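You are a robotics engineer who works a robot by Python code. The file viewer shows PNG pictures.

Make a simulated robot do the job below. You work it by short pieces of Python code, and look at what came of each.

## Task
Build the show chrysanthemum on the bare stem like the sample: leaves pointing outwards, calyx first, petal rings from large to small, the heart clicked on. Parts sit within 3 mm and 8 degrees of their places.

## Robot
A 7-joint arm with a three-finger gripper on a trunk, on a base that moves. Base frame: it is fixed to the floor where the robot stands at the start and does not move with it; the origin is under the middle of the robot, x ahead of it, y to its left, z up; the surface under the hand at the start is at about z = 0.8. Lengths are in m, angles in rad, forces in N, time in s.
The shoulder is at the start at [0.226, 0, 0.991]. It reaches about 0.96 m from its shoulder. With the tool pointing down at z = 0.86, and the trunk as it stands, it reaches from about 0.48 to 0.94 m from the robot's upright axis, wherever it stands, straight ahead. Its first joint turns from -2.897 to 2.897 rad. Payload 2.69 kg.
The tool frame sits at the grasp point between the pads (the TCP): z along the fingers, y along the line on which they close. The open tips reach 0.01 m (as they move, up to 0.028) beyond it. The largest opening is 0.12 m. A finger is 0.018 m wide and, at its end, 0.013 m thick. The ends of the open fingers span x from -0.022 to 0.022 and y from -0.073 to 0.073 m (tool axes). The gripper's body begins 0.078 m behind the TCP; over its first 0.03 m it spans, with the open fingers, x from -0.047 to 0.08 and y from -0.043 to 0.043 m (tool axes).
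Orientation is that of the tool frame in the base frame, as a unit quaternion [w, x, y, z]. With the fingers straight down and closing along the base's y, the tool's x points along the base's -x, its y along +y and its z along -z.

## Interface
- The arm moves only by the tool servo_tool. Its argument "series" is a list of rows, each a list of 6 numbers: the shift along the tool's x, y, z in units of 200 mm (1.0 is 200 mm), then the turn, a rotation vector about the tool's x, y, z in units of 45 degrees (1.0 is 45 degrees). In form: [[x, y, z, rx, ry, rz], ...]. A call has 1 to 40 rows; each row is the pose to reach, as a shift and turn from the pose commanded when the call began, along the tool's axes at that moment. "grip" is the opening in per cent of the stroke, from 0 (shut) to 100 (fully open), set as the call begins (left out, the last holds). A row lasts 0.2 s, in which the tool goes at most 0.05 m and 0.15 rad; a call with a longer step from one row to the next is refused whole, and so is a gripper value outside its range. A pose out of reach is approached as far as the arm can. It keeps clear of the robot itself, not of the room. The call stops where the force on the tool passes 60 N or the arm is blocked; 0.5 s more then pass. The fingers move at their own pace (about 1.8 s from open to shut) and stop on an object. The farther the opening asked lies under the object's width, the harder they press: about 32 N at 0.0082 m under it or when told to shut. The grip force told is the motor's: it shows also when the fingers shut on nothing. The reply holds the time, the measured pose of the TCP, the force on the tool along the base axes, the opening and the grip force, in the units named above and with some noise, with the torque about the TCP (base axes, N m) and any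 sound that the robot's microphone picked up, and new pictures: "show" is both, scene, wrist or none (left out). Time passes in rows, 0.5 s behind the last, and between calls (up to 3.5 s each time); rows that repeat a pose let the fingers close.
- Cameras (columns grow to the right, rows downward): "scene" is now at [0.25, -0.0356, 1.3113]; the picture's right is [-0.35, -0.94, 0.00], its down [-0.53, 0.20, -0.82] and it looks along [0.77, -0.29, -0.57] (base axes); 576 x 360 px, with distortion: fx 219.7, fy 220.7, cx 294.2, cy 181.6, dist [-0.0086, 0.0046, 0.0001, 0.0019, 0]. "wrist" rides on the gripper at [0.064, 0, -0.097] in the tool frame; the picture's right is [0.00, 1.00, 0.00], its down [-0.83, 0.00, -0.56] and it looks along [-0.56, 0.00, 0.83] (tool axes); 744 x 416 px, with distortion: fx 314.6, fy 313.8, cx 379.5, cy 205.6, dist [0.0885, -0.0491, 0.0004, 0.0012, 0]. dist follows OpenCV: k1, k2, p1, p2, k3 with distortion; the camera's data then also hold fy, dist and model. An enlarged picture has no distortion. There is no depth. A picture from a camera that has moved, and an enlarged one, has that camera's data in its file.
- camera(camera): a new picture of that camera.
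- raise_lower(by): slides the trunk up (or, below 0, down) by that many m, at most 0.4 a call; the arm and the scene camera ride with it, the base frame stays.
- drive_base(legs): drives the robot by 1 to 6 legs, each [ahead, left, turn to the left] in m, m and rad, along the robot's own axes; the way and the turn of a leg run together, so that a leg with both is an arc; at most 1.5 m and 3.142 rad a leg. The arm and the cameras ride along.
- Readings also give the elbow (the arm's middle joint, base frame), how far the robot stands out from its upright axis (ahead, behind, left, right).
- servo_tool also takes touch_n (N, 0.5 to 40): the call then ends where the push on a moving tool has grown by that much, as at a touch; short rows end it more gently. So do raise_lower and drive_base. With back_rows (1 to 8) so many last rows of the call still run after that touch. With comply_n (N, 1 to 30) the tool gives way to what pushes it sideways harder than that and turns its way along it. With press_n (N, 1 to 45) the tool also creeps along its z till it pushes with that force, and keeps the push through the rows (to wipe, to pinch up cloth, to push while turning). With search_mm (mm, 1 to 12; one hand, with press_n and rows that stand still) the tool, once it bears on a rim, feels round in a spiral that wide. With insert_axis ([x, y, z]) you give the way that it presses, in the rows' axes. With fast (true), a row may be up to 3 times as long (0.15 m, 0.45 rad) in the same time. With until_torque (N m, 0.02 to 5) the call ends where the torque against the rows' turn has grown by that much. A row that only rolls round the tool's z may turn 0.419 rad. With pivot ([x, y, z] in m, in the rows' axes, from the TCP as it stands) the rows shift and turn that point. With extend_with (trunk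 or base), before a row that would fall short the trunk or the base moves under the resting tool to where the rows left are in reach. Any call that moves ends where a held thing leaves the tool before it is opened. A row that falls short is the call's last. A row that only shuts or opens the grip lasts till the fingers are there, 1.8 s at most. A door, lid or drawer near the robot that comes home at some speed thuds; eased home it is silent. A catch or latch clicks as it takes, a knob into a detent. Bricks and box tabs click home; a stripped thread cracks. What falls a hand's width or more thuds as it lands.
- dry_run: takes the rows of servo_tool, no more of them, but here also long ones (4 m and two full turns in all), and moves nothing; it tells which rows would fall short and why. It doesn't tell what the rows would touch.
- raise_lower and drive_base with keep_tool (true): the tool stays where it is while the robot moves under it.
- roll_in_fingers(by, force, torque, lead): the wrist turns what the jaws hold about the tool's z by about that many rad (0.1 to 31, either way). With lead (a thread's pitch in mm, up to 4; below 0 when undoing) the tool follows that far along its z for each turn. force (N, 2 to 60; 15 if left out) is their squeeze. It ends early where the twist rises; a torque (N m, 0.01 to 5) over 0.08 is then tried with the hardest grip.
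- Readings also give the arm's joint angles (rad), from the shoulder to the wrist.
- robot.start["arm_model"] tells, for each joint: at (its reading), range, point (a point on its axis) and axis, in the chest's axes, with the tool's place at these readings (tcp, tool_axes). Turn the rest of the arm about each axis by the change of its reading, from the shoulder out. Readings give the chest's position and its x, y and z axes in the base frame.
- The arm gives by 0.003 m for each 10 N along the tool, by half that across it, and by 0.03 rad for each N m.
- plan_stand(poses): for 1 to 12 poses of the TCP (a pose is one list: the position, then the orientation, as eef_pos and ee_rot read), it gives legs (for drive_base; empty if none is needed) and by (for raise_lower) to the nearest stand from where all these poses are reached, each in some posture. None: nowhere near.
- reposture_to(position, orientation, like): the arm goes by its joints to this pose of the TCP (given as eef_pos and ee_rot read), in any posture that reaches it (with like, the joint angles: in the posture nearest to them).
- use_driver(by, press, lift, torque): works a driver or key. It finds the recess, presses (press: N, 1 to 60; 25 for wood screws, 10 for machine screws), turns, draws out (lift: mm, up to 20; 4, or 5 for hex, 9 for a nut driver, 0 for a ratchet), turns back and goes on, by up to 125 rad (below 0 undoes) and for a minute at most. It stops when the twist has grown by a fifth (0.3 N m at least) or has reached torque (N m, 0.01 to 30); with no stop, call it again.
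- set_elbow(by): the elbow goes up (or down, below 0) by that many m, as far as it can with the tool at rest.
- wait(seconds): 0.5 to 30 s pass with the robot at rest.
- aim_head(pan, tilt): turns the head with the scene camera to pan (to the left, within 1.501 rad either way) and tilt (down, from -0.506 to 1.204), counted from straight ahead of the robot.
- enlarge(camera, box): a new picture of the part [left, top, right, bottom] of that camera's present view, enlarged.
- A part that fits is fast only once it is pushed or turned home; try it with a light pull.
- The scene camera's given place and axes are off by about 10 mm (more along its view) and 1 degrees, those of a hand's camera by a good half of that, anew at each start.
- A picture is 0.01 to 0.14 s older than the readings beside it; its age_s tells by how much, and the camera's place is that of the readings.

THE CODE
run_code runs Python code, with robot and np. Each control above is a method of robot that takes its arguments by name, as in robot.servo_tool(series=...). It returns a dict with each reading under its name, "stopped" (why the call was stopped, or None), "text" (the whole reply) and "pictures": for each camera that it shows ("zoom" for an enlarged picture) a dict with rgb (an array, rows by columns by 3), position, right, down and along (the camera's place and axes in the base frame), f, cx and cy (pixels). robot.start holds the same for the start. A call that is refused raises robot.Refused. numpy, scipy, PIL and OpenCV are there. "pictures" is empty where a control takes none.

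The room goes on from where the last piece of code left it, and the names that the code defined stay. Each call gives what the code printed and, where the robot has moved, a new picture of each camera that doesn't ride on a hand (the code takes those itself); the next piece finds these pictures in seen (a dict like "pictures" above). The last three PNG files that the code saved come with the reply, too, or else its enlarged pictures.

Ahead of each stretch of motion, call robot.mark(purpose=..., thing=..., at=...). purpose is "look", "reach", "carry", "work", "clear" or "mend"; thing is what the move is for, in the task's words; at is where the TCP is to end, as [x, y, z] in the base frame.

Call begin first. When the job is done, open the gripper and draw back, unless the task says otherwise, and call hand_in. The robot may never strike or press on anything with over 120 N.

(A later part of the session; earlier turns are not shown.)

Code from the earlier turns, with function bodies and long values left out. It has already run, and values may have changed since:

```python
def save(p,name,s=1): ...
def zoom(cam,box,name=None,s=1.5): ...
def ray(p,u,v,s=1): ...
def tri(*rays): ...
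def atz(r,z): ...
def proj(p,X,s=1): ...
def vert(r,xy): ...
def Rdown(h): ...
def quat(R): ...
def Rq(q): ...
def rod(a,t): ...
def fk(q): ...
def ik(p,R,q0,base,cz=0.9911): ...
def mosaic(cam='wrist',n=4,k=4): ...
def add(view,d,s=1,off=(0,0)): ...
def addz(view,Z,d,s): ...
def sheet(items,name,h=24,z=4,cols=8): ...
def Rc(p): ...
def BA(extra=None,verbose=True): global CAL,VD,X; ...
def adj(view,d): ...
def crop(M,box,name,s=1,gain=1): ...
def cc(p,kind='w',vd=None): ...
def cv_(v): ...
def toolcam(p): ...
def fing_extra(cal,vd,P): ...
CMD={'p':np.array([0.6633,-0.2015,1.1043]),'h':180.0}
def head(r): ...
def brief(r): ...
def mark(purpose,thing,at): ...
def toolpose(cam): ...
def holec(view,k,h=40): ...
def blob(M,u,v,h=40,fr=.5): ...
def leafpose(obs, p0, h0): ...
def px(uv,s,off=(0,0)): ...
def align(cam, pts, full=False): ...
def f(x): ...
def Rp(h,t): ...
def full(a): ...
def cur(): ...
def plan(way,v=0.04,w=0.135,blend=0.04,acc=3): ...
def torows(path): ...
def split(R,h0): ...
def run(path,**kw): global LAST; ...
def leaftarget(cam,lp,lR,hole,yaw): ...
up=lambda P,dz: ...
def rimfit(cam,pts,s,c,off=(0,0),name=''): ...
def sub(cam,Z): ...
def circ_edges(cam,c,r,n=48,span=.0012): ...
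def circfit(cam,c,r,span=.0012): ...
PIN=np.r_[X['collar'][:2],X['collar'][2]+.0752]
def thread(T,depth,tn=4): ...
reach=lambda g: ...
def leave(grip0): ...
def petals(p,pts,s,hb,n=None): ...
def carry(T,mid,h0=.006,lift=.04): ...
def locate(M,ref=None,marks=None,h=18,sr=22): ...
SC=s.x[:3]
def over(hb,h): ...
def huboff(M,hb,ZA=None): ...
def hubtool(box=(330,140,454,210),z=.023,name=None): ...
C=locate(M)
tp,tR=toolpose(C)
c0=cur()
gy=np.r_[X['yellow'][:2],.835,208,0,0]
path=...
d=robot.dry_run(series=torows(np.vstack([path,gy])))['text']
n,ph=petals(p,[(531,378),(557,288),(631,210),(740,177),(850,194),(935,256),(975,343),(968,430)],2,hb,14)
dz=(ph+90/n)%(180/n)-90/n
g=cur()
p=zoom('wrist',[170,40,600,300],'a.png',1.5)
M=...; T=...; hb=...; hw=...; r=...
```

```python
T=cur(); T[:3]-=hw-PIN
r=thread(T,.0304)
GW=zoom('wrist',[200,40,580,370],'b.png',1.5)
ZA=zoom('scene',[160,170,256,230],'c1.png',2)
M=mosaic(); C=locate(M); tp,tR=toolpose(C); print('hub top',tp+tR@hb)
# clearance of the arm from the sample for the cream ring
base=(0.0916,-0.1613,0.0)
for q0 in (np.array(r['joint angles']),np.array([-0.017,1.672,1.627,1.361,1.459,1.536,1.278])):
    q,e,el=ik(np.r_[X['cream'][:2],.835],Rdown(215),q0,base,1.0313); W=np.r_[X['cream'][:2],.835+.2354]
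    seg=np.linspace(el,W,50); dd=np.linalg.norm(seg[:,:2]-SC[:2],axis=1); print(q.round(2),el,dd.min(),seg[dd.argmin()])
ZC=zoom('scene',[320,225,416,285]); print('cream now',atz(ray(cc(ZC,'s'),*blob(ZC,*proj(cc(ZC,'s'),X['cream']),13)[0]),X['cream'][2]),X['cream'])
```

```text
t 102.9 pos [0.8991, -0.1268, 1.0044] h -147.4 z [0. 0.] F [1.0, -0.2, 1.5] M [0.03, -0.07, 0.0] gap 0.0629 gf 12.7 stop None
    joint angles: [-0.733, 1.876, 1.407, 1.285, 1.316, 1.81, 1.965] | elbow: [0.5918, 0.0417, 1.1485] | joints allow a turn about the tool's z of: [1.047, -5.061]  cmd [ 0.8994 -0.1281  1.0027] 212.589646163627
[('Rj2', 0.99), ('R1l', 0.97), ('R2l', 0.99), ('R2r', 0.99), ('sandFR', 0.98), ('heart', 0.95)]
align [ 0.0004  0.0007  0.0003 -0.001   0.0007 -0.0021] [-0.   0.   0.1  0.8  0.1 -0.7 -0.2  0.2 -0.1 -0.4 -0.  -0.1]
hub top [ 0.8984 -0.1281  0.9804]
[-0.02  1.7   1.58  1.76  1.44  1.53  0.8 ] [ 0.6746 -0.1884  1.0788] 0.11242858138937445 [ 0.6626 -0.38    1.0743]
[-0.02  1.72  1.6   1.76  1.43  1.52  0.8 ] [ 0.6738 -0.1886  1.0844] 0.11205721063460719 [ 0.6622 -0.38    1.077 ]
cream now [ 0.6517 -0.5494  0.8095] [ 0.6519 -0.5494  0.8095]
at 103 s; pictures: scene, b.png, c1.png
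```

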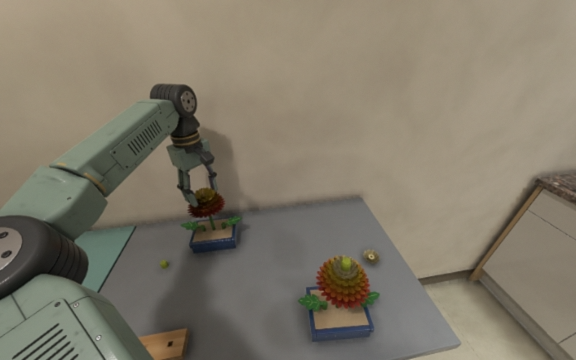

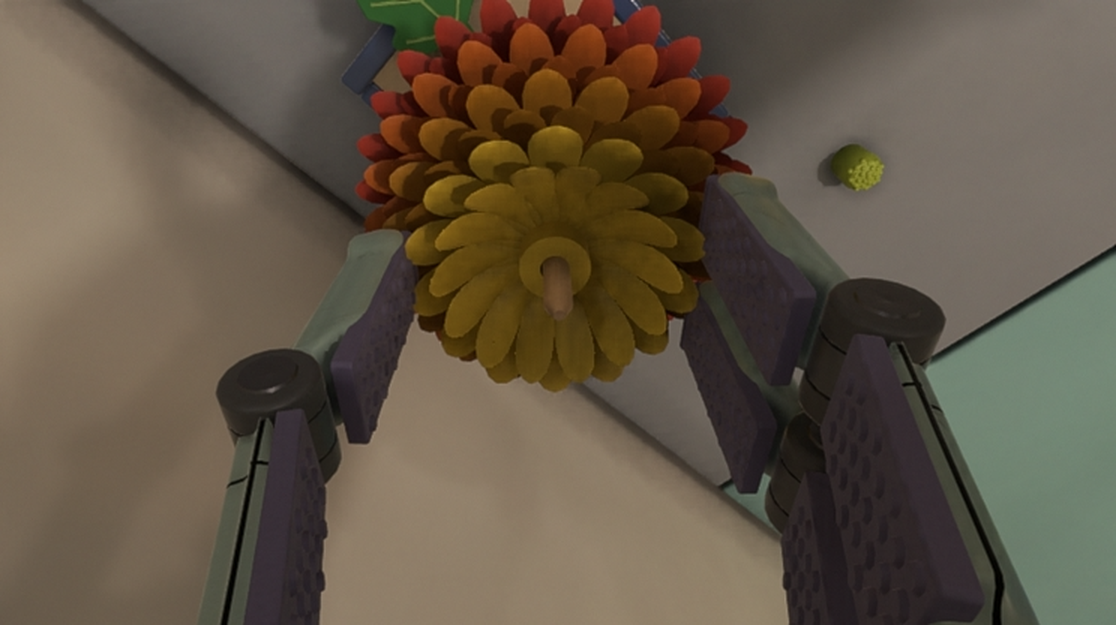

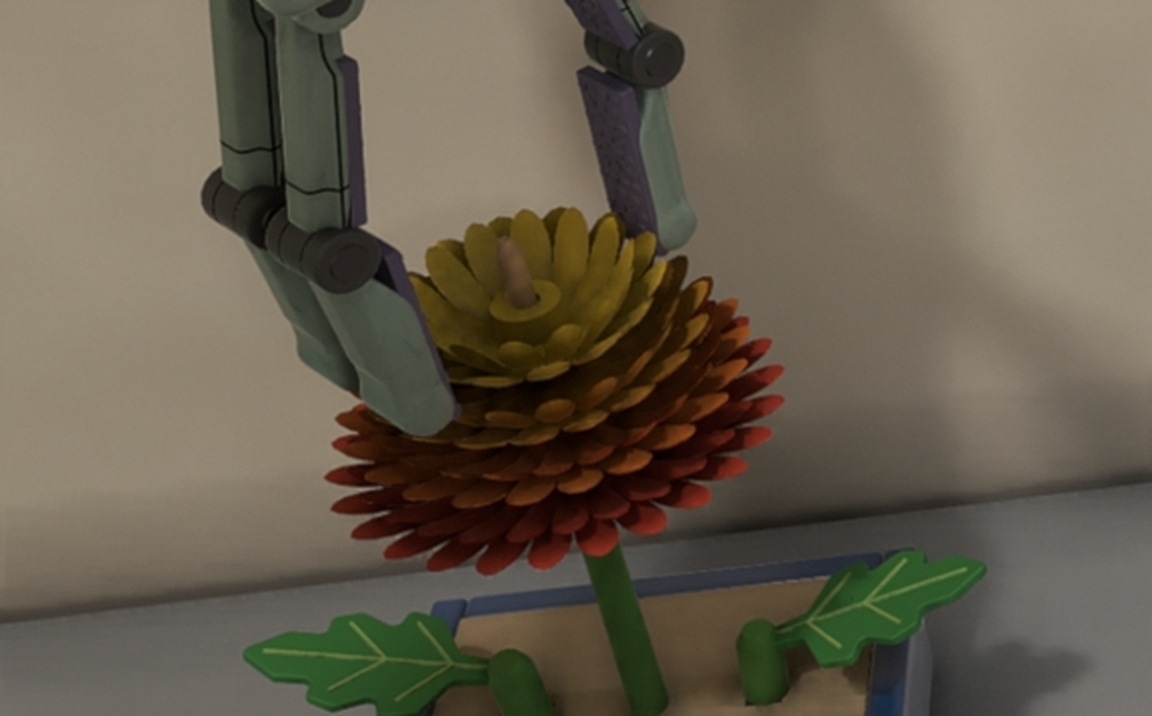

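```python
c0=cur(); gk=np.r_[X['cream'][:2],.836,212,0,0]
mark('clear','yellow petal ring',up(cur(),.03)); run([up(c0,.001)],grip=60)
path=plan([up(c0,.034),(0.865,-0.19,1.04,212),(0.70,-0.50,0.94,212),up(gk,.045),up(gk,.02)],v=[.012,.02,.04,.04,.022,.01],blend=.04)
d=robot.dry_run(series=torows(np.vstack([path,gk])))['text']; print(d); assert d.startswith('every')
mark('reach','cream petal ring',gk)
r=run(path)
p=zoom('wrist',[270,100,510,234],'a.png',2)
ZA=zoom('scene',[160,170,256,230],'c1.png',1.5)
hb=hubtool(z=CMD['p'][2]-.81,box=(330,130,454,200))
```

```text
t 103.7 pos [0.8988, -0.1281, 1.0046] h -147.4 z [ 0.001 -0.002] F [-0.4, -0.2, -0.5] M [-0.02, 0.03, 0.0] gap 0.0724 gf 0.1 stop None
    joint angles: [-0.735, 1.876, 1.405, 1.286, 1.318, 1.808, 1.965] | elbow: [0.5944, 0.0407, 1.1433] | joints allow a turn about the tool's z of: [1.047, -5.061]  cmd [ 0.8994 -0.1281  1.0037] 212.589646163627
every row is in reach
t 108.0 pos [0.6523, -0.5496, 0.8579] h -148.0 z [0.001 0.002] F [0.2, 0.0, -0.5] M [-0.02, 0.0, 0.01] gap 0.0724 gf 0.0 stop None
    joint angles: [-0.017, 1.833, 1.635, 1.747, 1.325, 1.464, 0.876] | elbow: [0.6648, -0.1899, 1.1235] | joints allow a turn about the tool's z of: [2.094, -4.014]  cmd [ 0.6519 -0.5494  0.856 ] 212.00000000000009
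hub in tool [0.0023 0.0005 0.046 ] r 3.282 7.880 e 0.000 0.015 by size [0.0014 0.0005 0.0481] [0.0014 0.0005 0.048 ]
at 108 s; pictures: scene, a.png, c1.png
```

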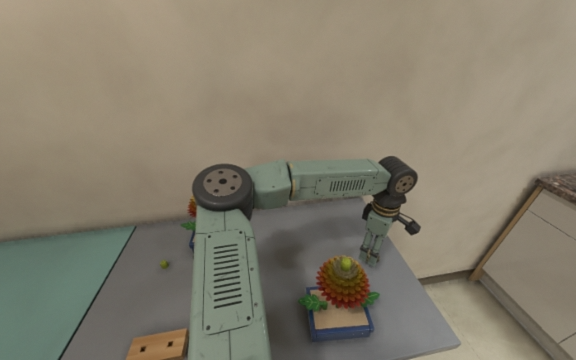

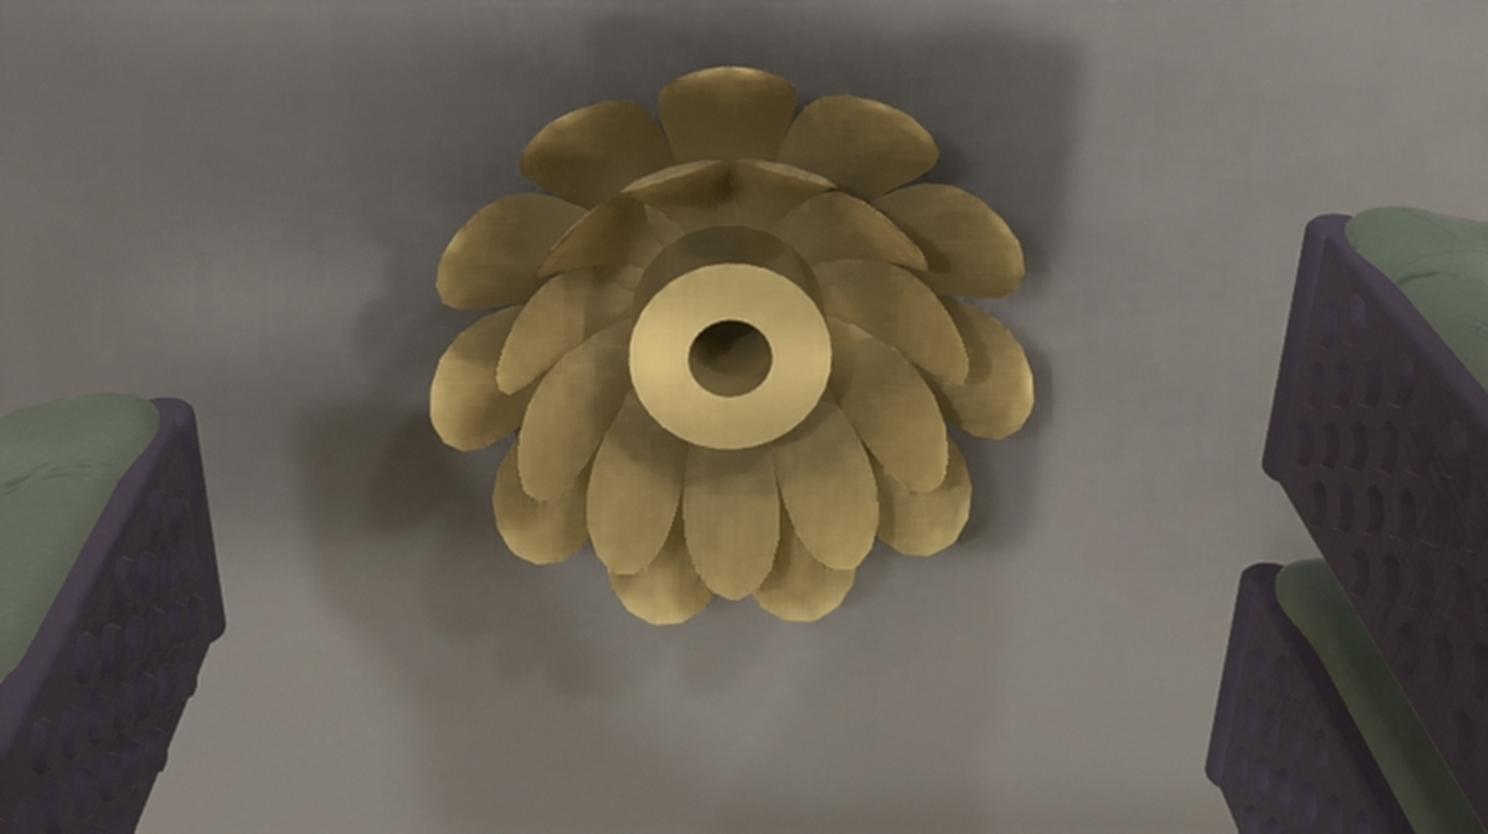

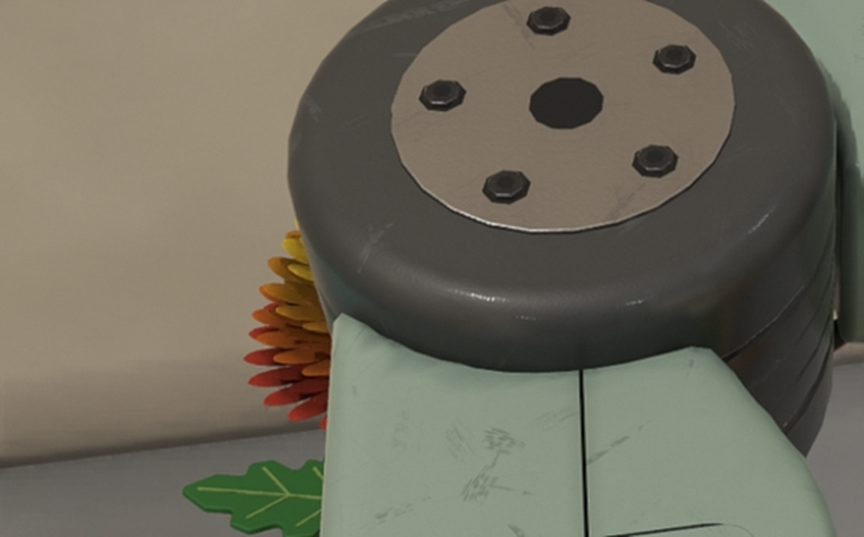

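```python
g=cur(); g[:3]+=Rdown(g[3])@(hb-[0,0,.0258]); g[3]+=8.6; print(g)
r=run(plan([g],v=.008,acc=2),grip=48)
r=run([cur()],grip=34)
p=zoom('wrist',[270,115,510,249],'a.png',1.5)
hb=hubtool(z=.0258,box=(330,150,454,220))
if r['gripper_force']>9 and r['finger_gap']>.043:
    OFF=np.array([.0005,.0007,-.0005,0,0,0])
    H=212.; T=over(hb,H)-OFF
    mark('carry','cream petal ring',up(T,-.0202))
    r=carry(T,[(0.74,-0.44,0.98,216),(0.85,-0.21,T[2]+.028,H)])
    hb=hubtool(z=hb[2],box=(330,150,454,220))
    M=mosaic(); save(M,'m.png',.4)
    ZA=zoom('scene',[160,170,256,230],'c1.png',2)
    hw=huboff(M,hb,ZA)
```

```text
[  0.6505  -0.5497   0.8338 220.6      0.      -0.    ]
t 109.2 pos [0.6508, -0.5478, 0.835] h -139.4 z [0.001 0.003] F [0.8, 0.0, -0.1] M [0.01, 0.02, -0.01] gap 0.0573 gf 0.1 stop None
    joint angles: [-0.014, 1.815, 1.679, 1.759, 1.351, 1.424, 0.716] | elbow: [0.6671, -0.1908, 1.1168] | joints allow a turn about the tool's z of: [2.269, -3.84]  cmd [ 0.6505 -0.5497  0.8338] 220.60000000000008
t 110.0 pos [0.6509, -0.5478, 0.8347] h -139.4 z [0.001 0.003] F [0.7, 0.4, 0.4] M [0.0, 0.02, -0.01] gap 0.0453 gf 14.0 stop None
    mean force: [0.29, 0.06, -0.07] | joint angles: [-0.014, 1.813, 1.679, 1.759, 1.351, 1.424, 0.716] | elbow: [0.6671, -0.1908, 1.1168] | joints allow a turn about the tool's z of: [2.269, -3.84]  cmd [ 0.6505 -0.5497  0.8338] 220.60000000000008
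hub in tool [0.0001 0.     0.0258] r 3.367 8.071 e 0.004 0.010 by size [ 0.0008 -0.      0.0245] [ 0.0008 -0.      0.0246]
21 every row is in reach lowest over pin tip [0.026 0.024 0.022 0.014 0.008 0.006]
t 114.5 pos [0.9, -0.1277, 1.0411] h -148.0 z [0. 0.] F [-0.2, 0.1, 0.0] M [0.0, -0.01, -0.02] gap 0.0453 gf 14.3 stop None
    joint angles: [-0.705, 1.92, 1.374, 1.21, 1.304, 1.871, 2.002] | elbow: [0.597, 0.0291, 1.1604] | joints allow a turn about the tool's z of: [0.873, -5.061]  cmd [ 0.8987 -0.1278  1.0406] 211.99999999999977
hub in tool [ 0.0008 -0.      0.0245] r 3.336 7.987 e 0.003 0.002 by size [ 0.0009 -0.      0.0243] [ 0.0008 -0.      0.0246]
[('Rj2', 0.99), ('R1l', 0.98), ('R2r', 0.98), ('sandFR', 0.92), ('heart', 0.94)]
align [ 0.0006  0.0001  0.0002 -0.0004  0.0013 -0.0017] [ 0.1 -0.1  0.1  0.4 -0.2  0.1 -0.2 -0.5  0.1 -0. ]
hub underside - pin tip (mm) [0.6 0.3 6.2] tool z [-0.0021  0.0037] true-cmd [ 1.2  0.9 -0.4]
scene: hub top expected at [483.8468 177.3297] pin axis [485.2505 178.5443] leaf j2 [862.2751 601.7174]
at 115 s; pictures: scene, a.png, m.png, c1.png
```

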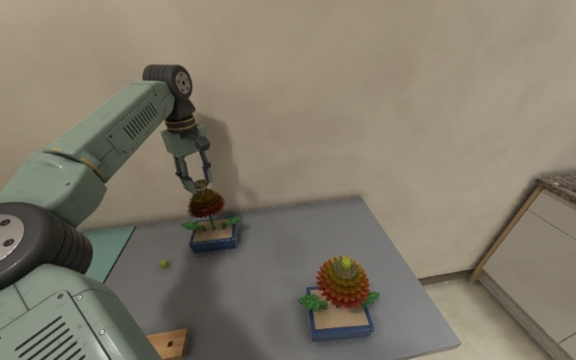

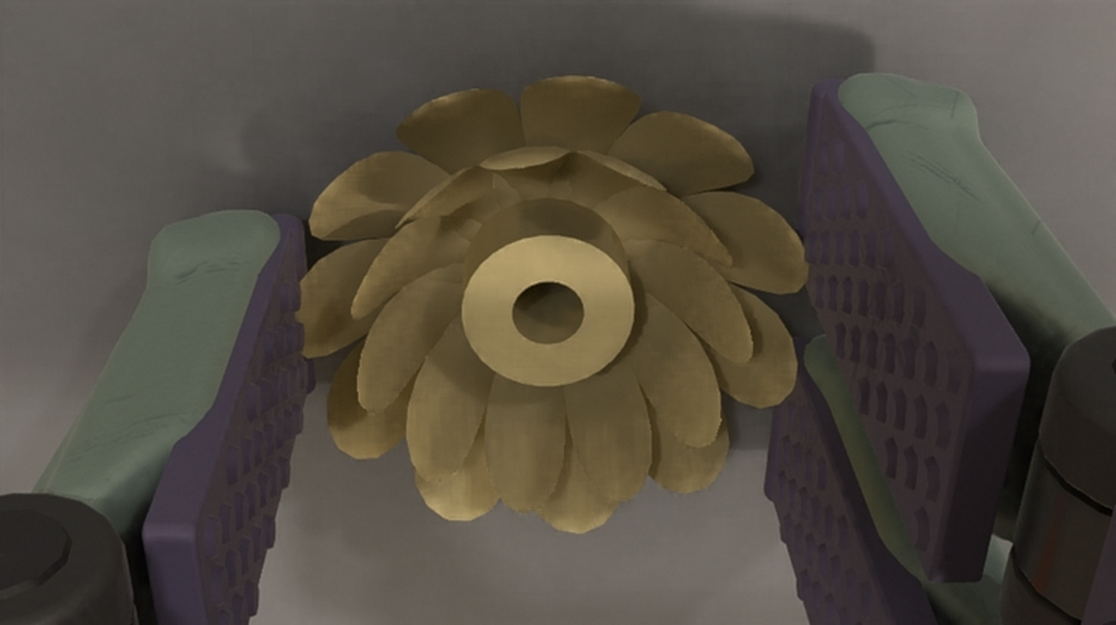

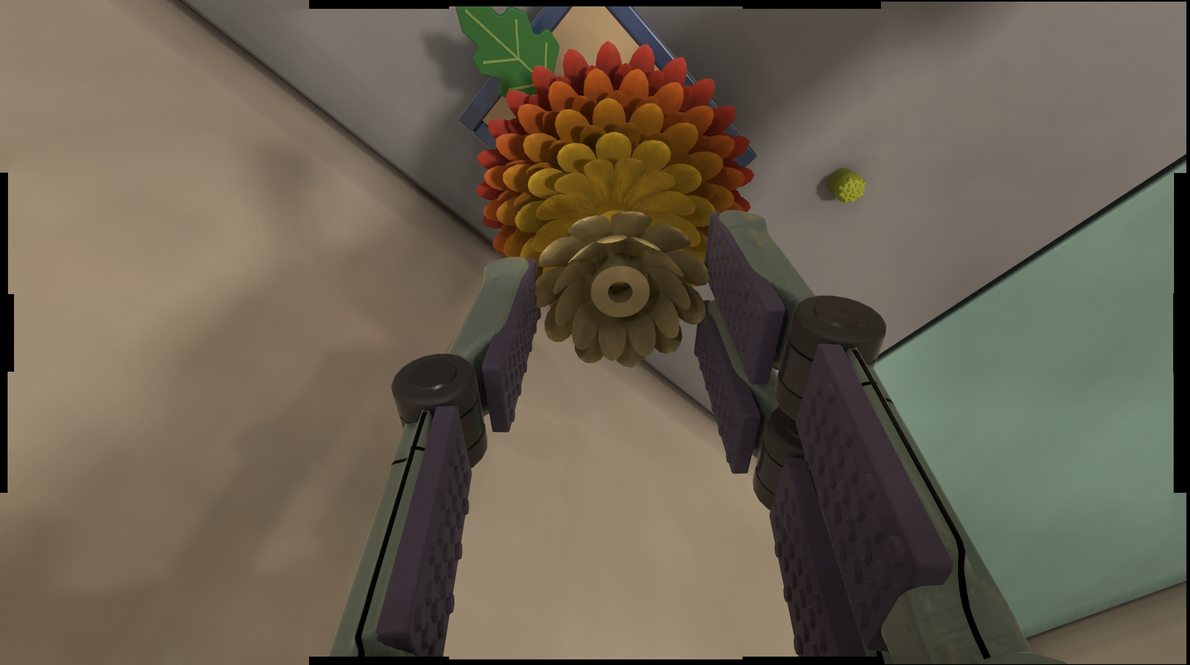

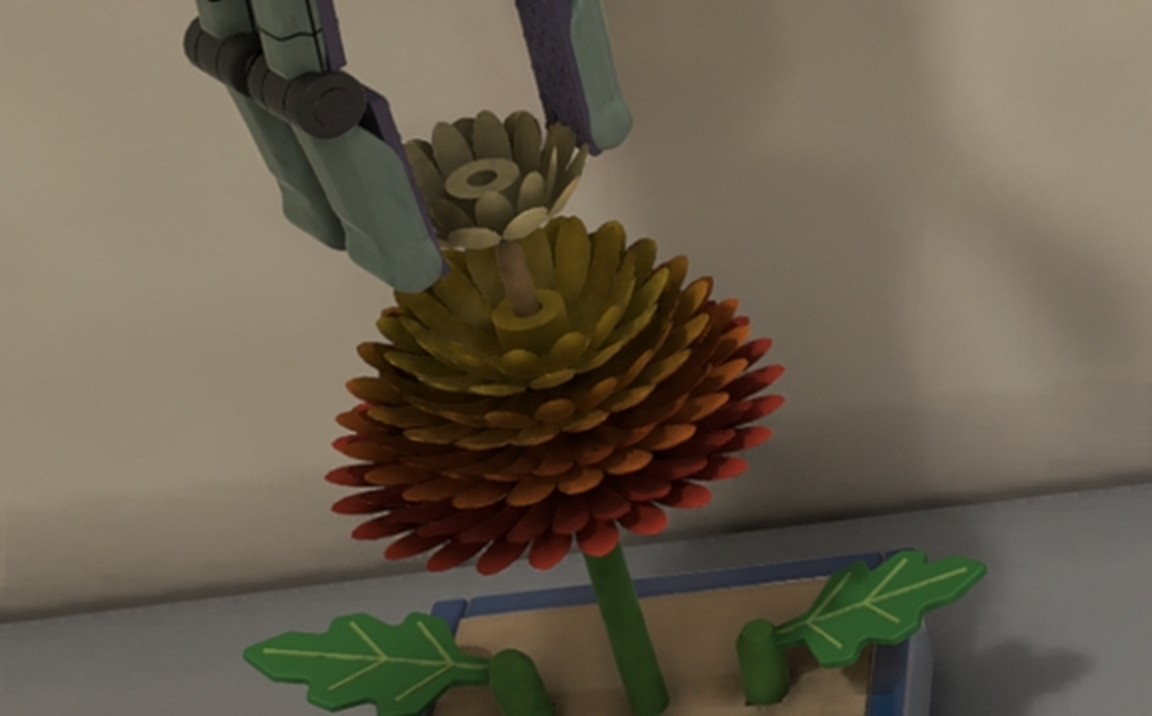

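```python
T=cur(); T[:3]-=hw-PIN
r=thread(T,.018)
GW=zoom('wrist',[270,100,510,250],'b.png',1.5)
M9=mosaic(); C=locate(M9); tp,tR=toolpose(C); print('hub top',tp+tR@hb)
u,v=proj(C,X['heart']).astype(int); crop(M9,(u-90,v-90,u+70,v+60),'c2.png',6,1.4); print(u-90,v-90)
ZH=zoom('scene',[140,235,236,295]); u,v=proj(cc(ZH,'s'),X['heart']).astype(int); crop(ZH,(u-40,v-30,u+50,v+55),'c3.png',10,1.4); print(u-40,v-30)
```

```text
t 116.4 pos [0.8981, -0.1279, 1.0172] h -148.0 z [0. 0.] F [-0.2, -0.2, -0.8] M [0.02, -0.02, -0.03] gap 0.0453 gf 14.3 stop None
    joint angles: [-0.724, 1.887, 1.386, 1.264, 1.316, 1.836, 1.979] | elbow: [0.5946, 0.0394, 1.1503] | joints allow a turn about the tool's z of: [1.047, -5.061]  cmd [ 0.8981 -0.1281  1.0165] 211.99999999999977
[('Rj2', 0.99), ('R1l', 0.98), ('R2l', 0.99), ('R2r', 0.99), ('sandFR', 0.94), ('heart', 0.96)]
align [-0.0001  0.      0.0003 -0.0011  0.      0.    ] [ 0.1 -0.2  0.   0.6  0.1 -0.4 -0.3  0.1 -0.  -0.  -0.  -0.1]
hub top [ 0.898  -0.1277  0.992 ]
2083 422
98 132
at 116 s; pictures: scene, b.png, c2.png, c3.png
```

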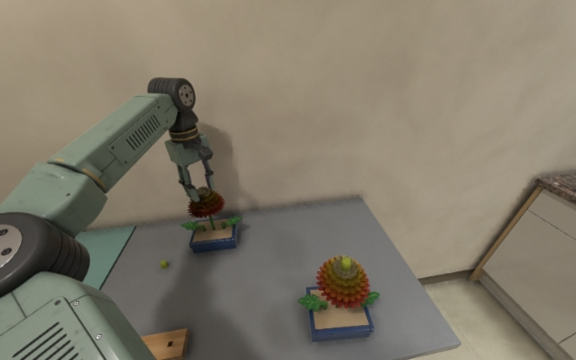

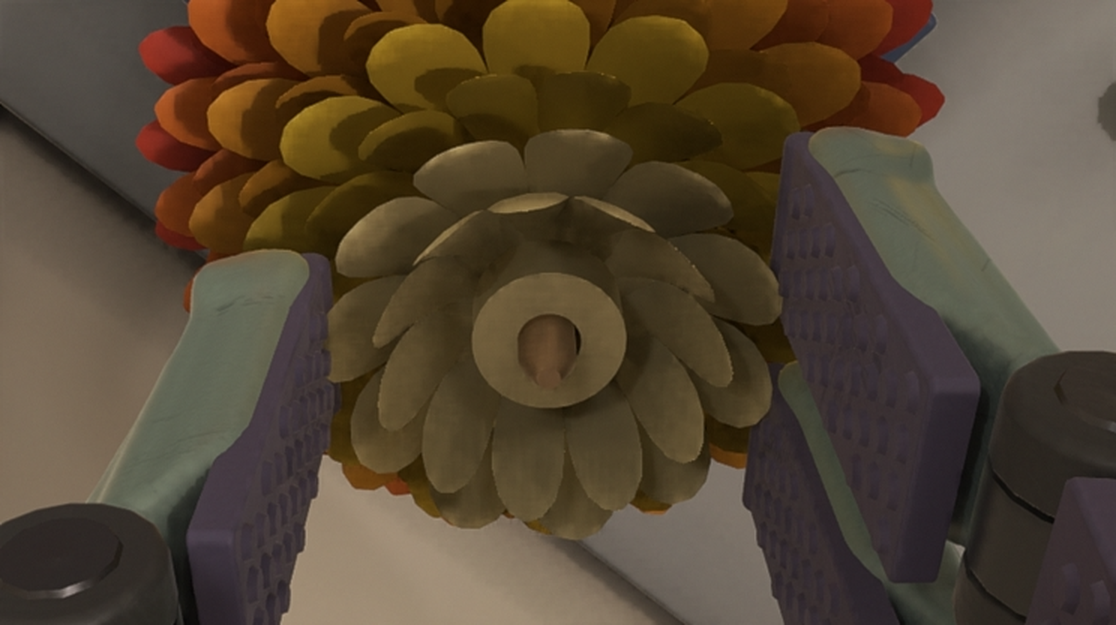

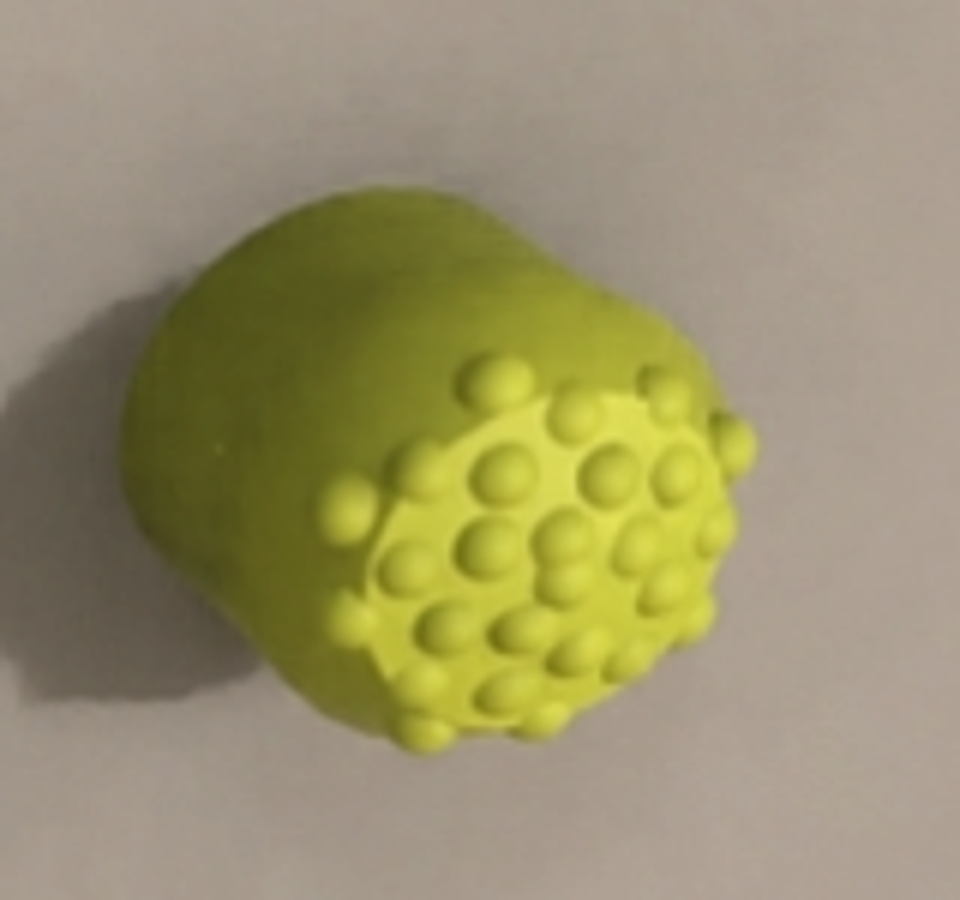

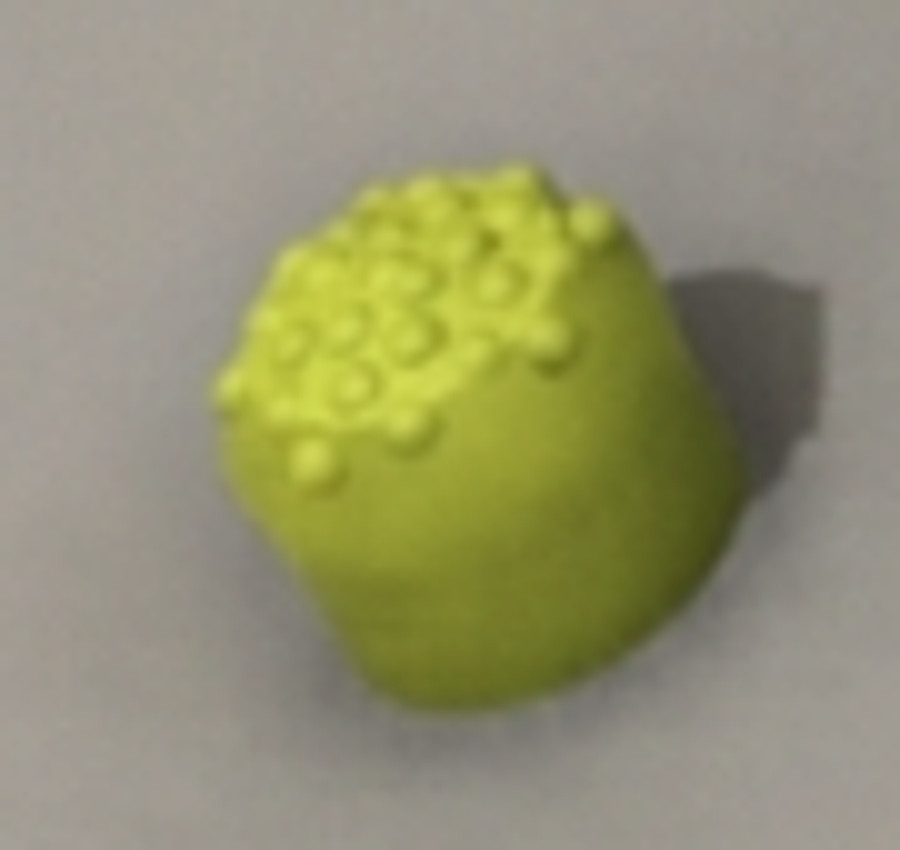

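```python
c0=cur(); gh=np.r_[X['heart'][:2],.837,212,0,0]
mark('clear','cream petal ring',up(cur(),.03)); run([c0],grip=45)
path=plan([up(c0,.028),(0.88,-0.075,1.047,212),up(gh,.19)+[.002,-.004,0,0,0,0],up(gh,.05),up(gh,.018)],v=[.012,.02,.03,.04,.025,.01],blend=.035)
d=robot.dry_run(series=torows(np.vstack([path,gh])))['text']; print(d); assert d.startswith('every')
print(np.c_[np.linalg.norm(path[:,:2]-PIN[:2],axis=1),path[:,2]].round(3).tolist())
mark('reach','heart',gh)
r=run(path)
GH=zoom('wrist',[325,135,449,204],'a.png',2)
ZA=zoom('scene',[160,170,256,230],'c1.png',2.5)
ZH=zoom('scene',[120,225,216,285],'c2.png',2)
```

```text
t 117.0 pos [0.898, -0.1279, 1.0172] h -148.0 z [0. 0.] F [0.3, -0.3, 0.1] M [0.04, -0.01, 0.0] gap 0.0536 gf 0.0 stop None
    mean force: [0.2, -0.14, 0.34] | joint angles: [-0.724, 1.885, 1.386, 1.265, 1.316, 1.836, 1.979] | elbow: [0.5946, 0.0394, 1.1503] | joints allow a turn about the tool's z of: [1.047, -5.061]  cmd [ 0.8981 -0.1281  1.0165] 211.99999999999977
every row is in reach
[[0.001, 1.021], [0.001, 1.03], [0.011, 1.044], [0.034, 1.046], [0.063, 1.045], [0.094, 1.039], [0.129, 1.032], [0.156, 1.011], [0.157, 0.975], [0.158, 0.942], [0.159, 0.913], [0.159, 0.887], [0.16, 0.867], [0.16, 0.859], [0.16, 0.855]]
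t 120.3 pos [0.846, 0.0235, 0.8544] h -148.0 z [0. 0.] F [0.2, 0.2, -1.0] M [0.02, -0.01, 0.03] gap 0.0536 gf 0.1 stop None
    joint angles: [-1.11, 1.644, 1.499, 1.55, 1.499, 1.646, 2.136] | elbow: [0.5073, 0.1463, 1.0659] | joints allow a turn about the tool's z of: [0.873, -5.236]  cmd [0.847  0.0236 0.855 ] 211.99999999999994
at 120 s; pictures: scene, a.png, c1.png, c2.png
```

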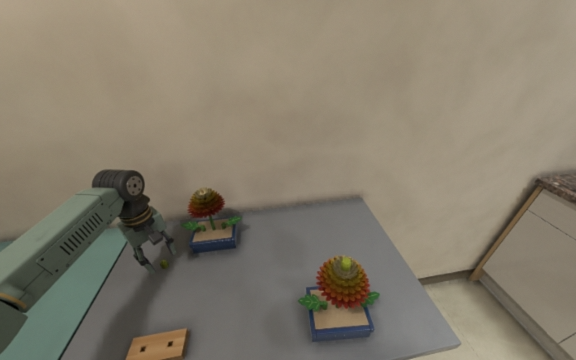

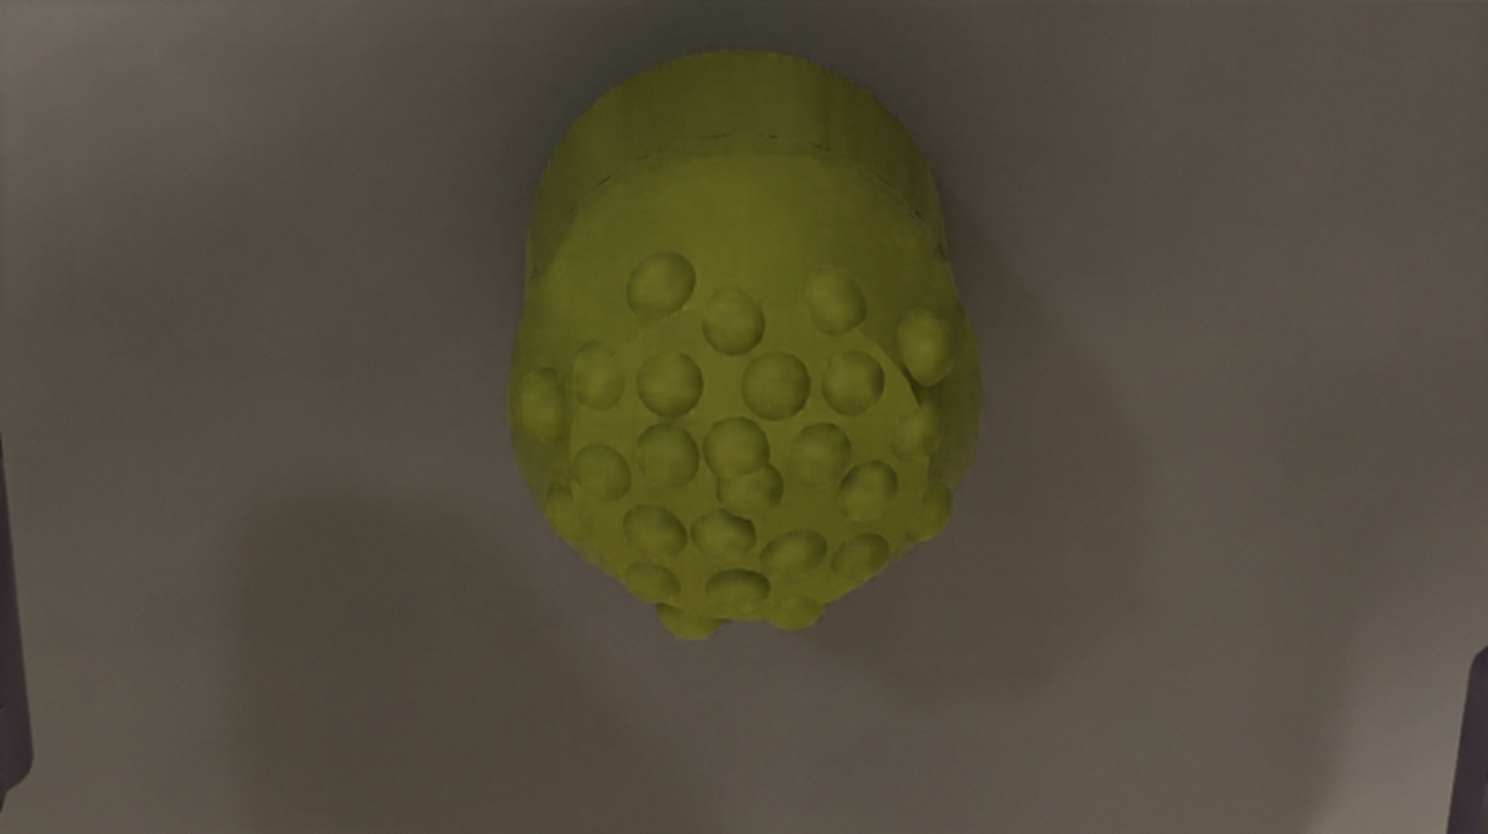

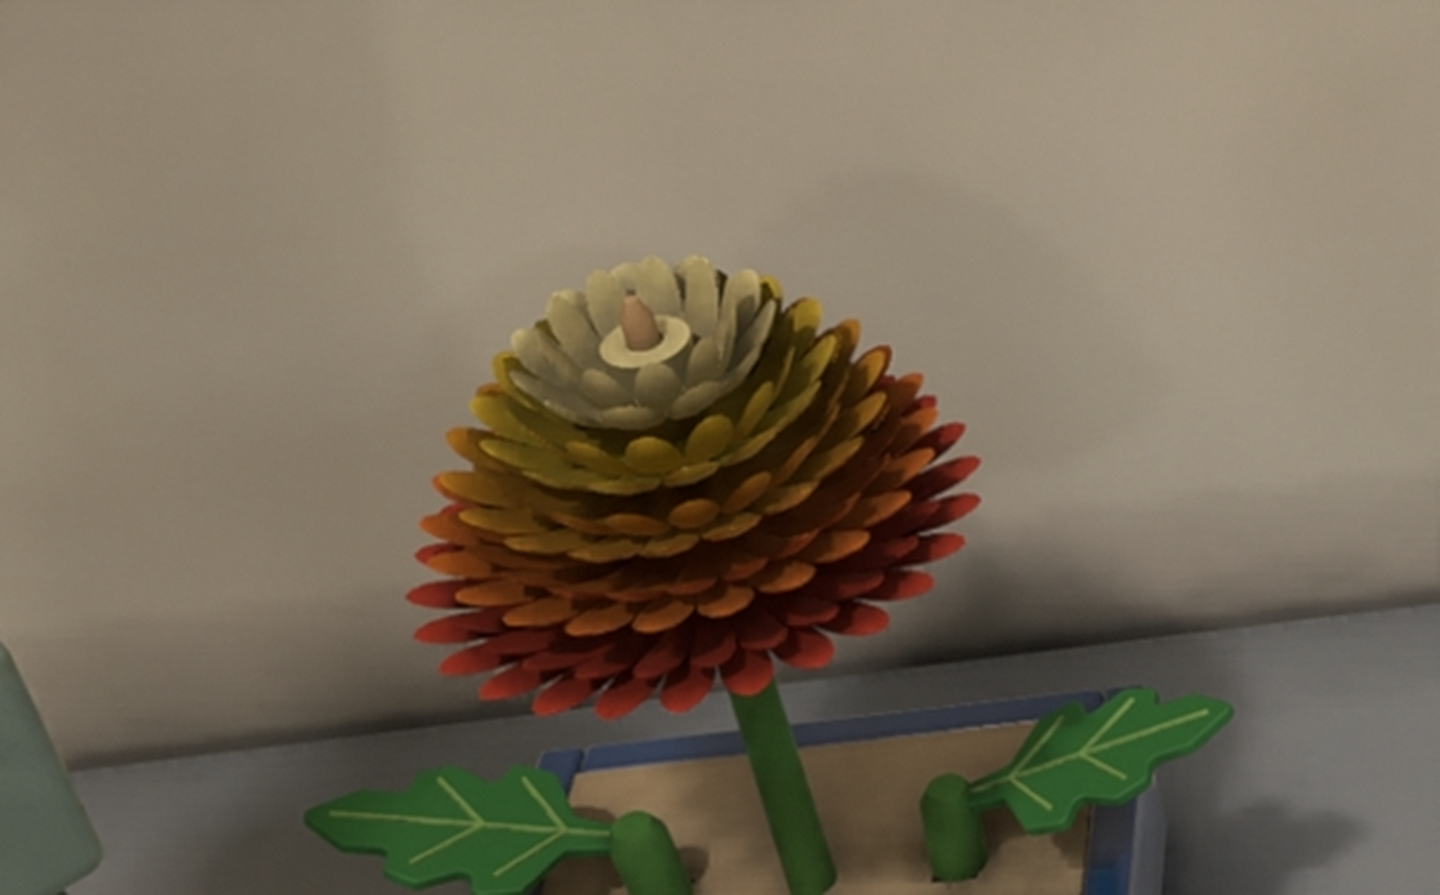

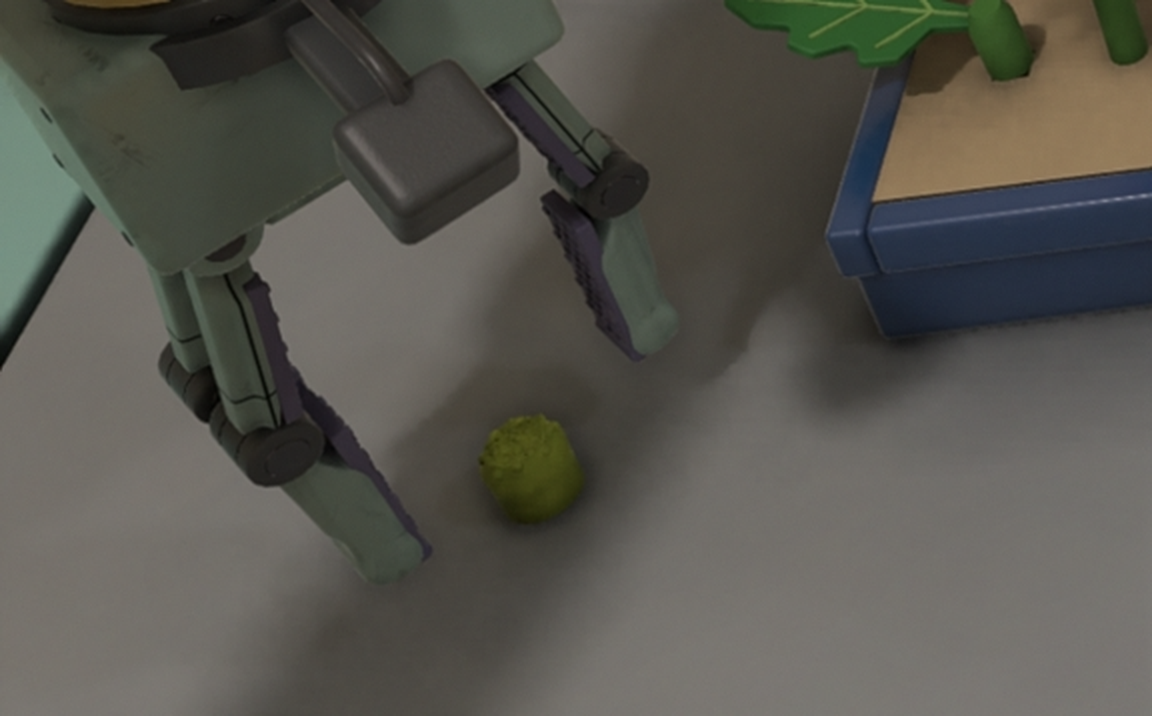

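```python
CT=toolcam(GH); z=CMD['p'][2]-.0005
cap=atz(ray(CT,751,462,2),z-.8183); wide=atz(ray(CT,745.5,405,2),z-.8137); print(cap,wide,np.linalg.norm(atz(ray(CT,508,405,2),wide[2])-atz(ray(CT,983,405,2),wide[2])),'foot edge',atz(ray(CT,740,49,2),z-.7987))
print('stereo',tri(ray(cc(GH),751,462,2),ray(cc(ZH,'s'),520,440,2)))
g=cur(); g[:3]+=Rdown(g[3])@[cap[0],cap[1]-.0005,0]; g[2]=.8365
r=run(plan([g],v=.008,acc=2),grip=26)
GH1=zoom('wrist',[325,150,449,219],'b.png',2)
r=run([cur()],grip=7)
GH2=zoom('wrist',[325,150,449,219],'a.png',2)
ZH=zoom('scene',[120,225,216,285],'c2.png',2)
```

```text
[-0.0009  0.0004  0.0362] [-0.0008  0.0003  0.0408] 0.018933326750114388 foot edge [0.0082 0.0003 0.0558]
stereo (array([0.8473, 0.0233, 0.8184]), [0.5, 0.5])
t 121.6 pos [0.8472, 0.0252, 0.8375] h -148.0 z [0. 0.] F [-0.7, -0.1, 0.0] M [0.02, 0.0, -0.01] gap 0.031 gf 0.0 stop None
    joint angles: [-1.112, 1.623, 1.522, 1.553, 1.52, 1.623, 2.138] | elbow: [0.5071, 0.1442, 1.0529] | joints allow a turn about the tool's z of: [0.873, -5.236]  cmd [0.8478 0.0239 0.8365] 211.99999999999994
t 122.5 pos [0.8468, 0.0253, 0.8374] h -148.0 z [0. 0.] F [-1.2, -1.1, 0.0] M [0.02, 0.02, -0.04] gap 0.018 gf 28.1 stop None
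    mean force: [-0.16, -0.07, -0.1] | joint angles: [-1.112, 1.623, 1.522, 1.553, 1.52, 1.623, 2.138] | elbow: [0.5071, 0.1442, 1.0529] | joints allow a turn about the tool's z of: [0.873, -5.236]  cmd [0.8478 0.0239 0.8365] 211.99999999999994
at 123 s; pictures: scene, b.png, a.png, c2.png
```

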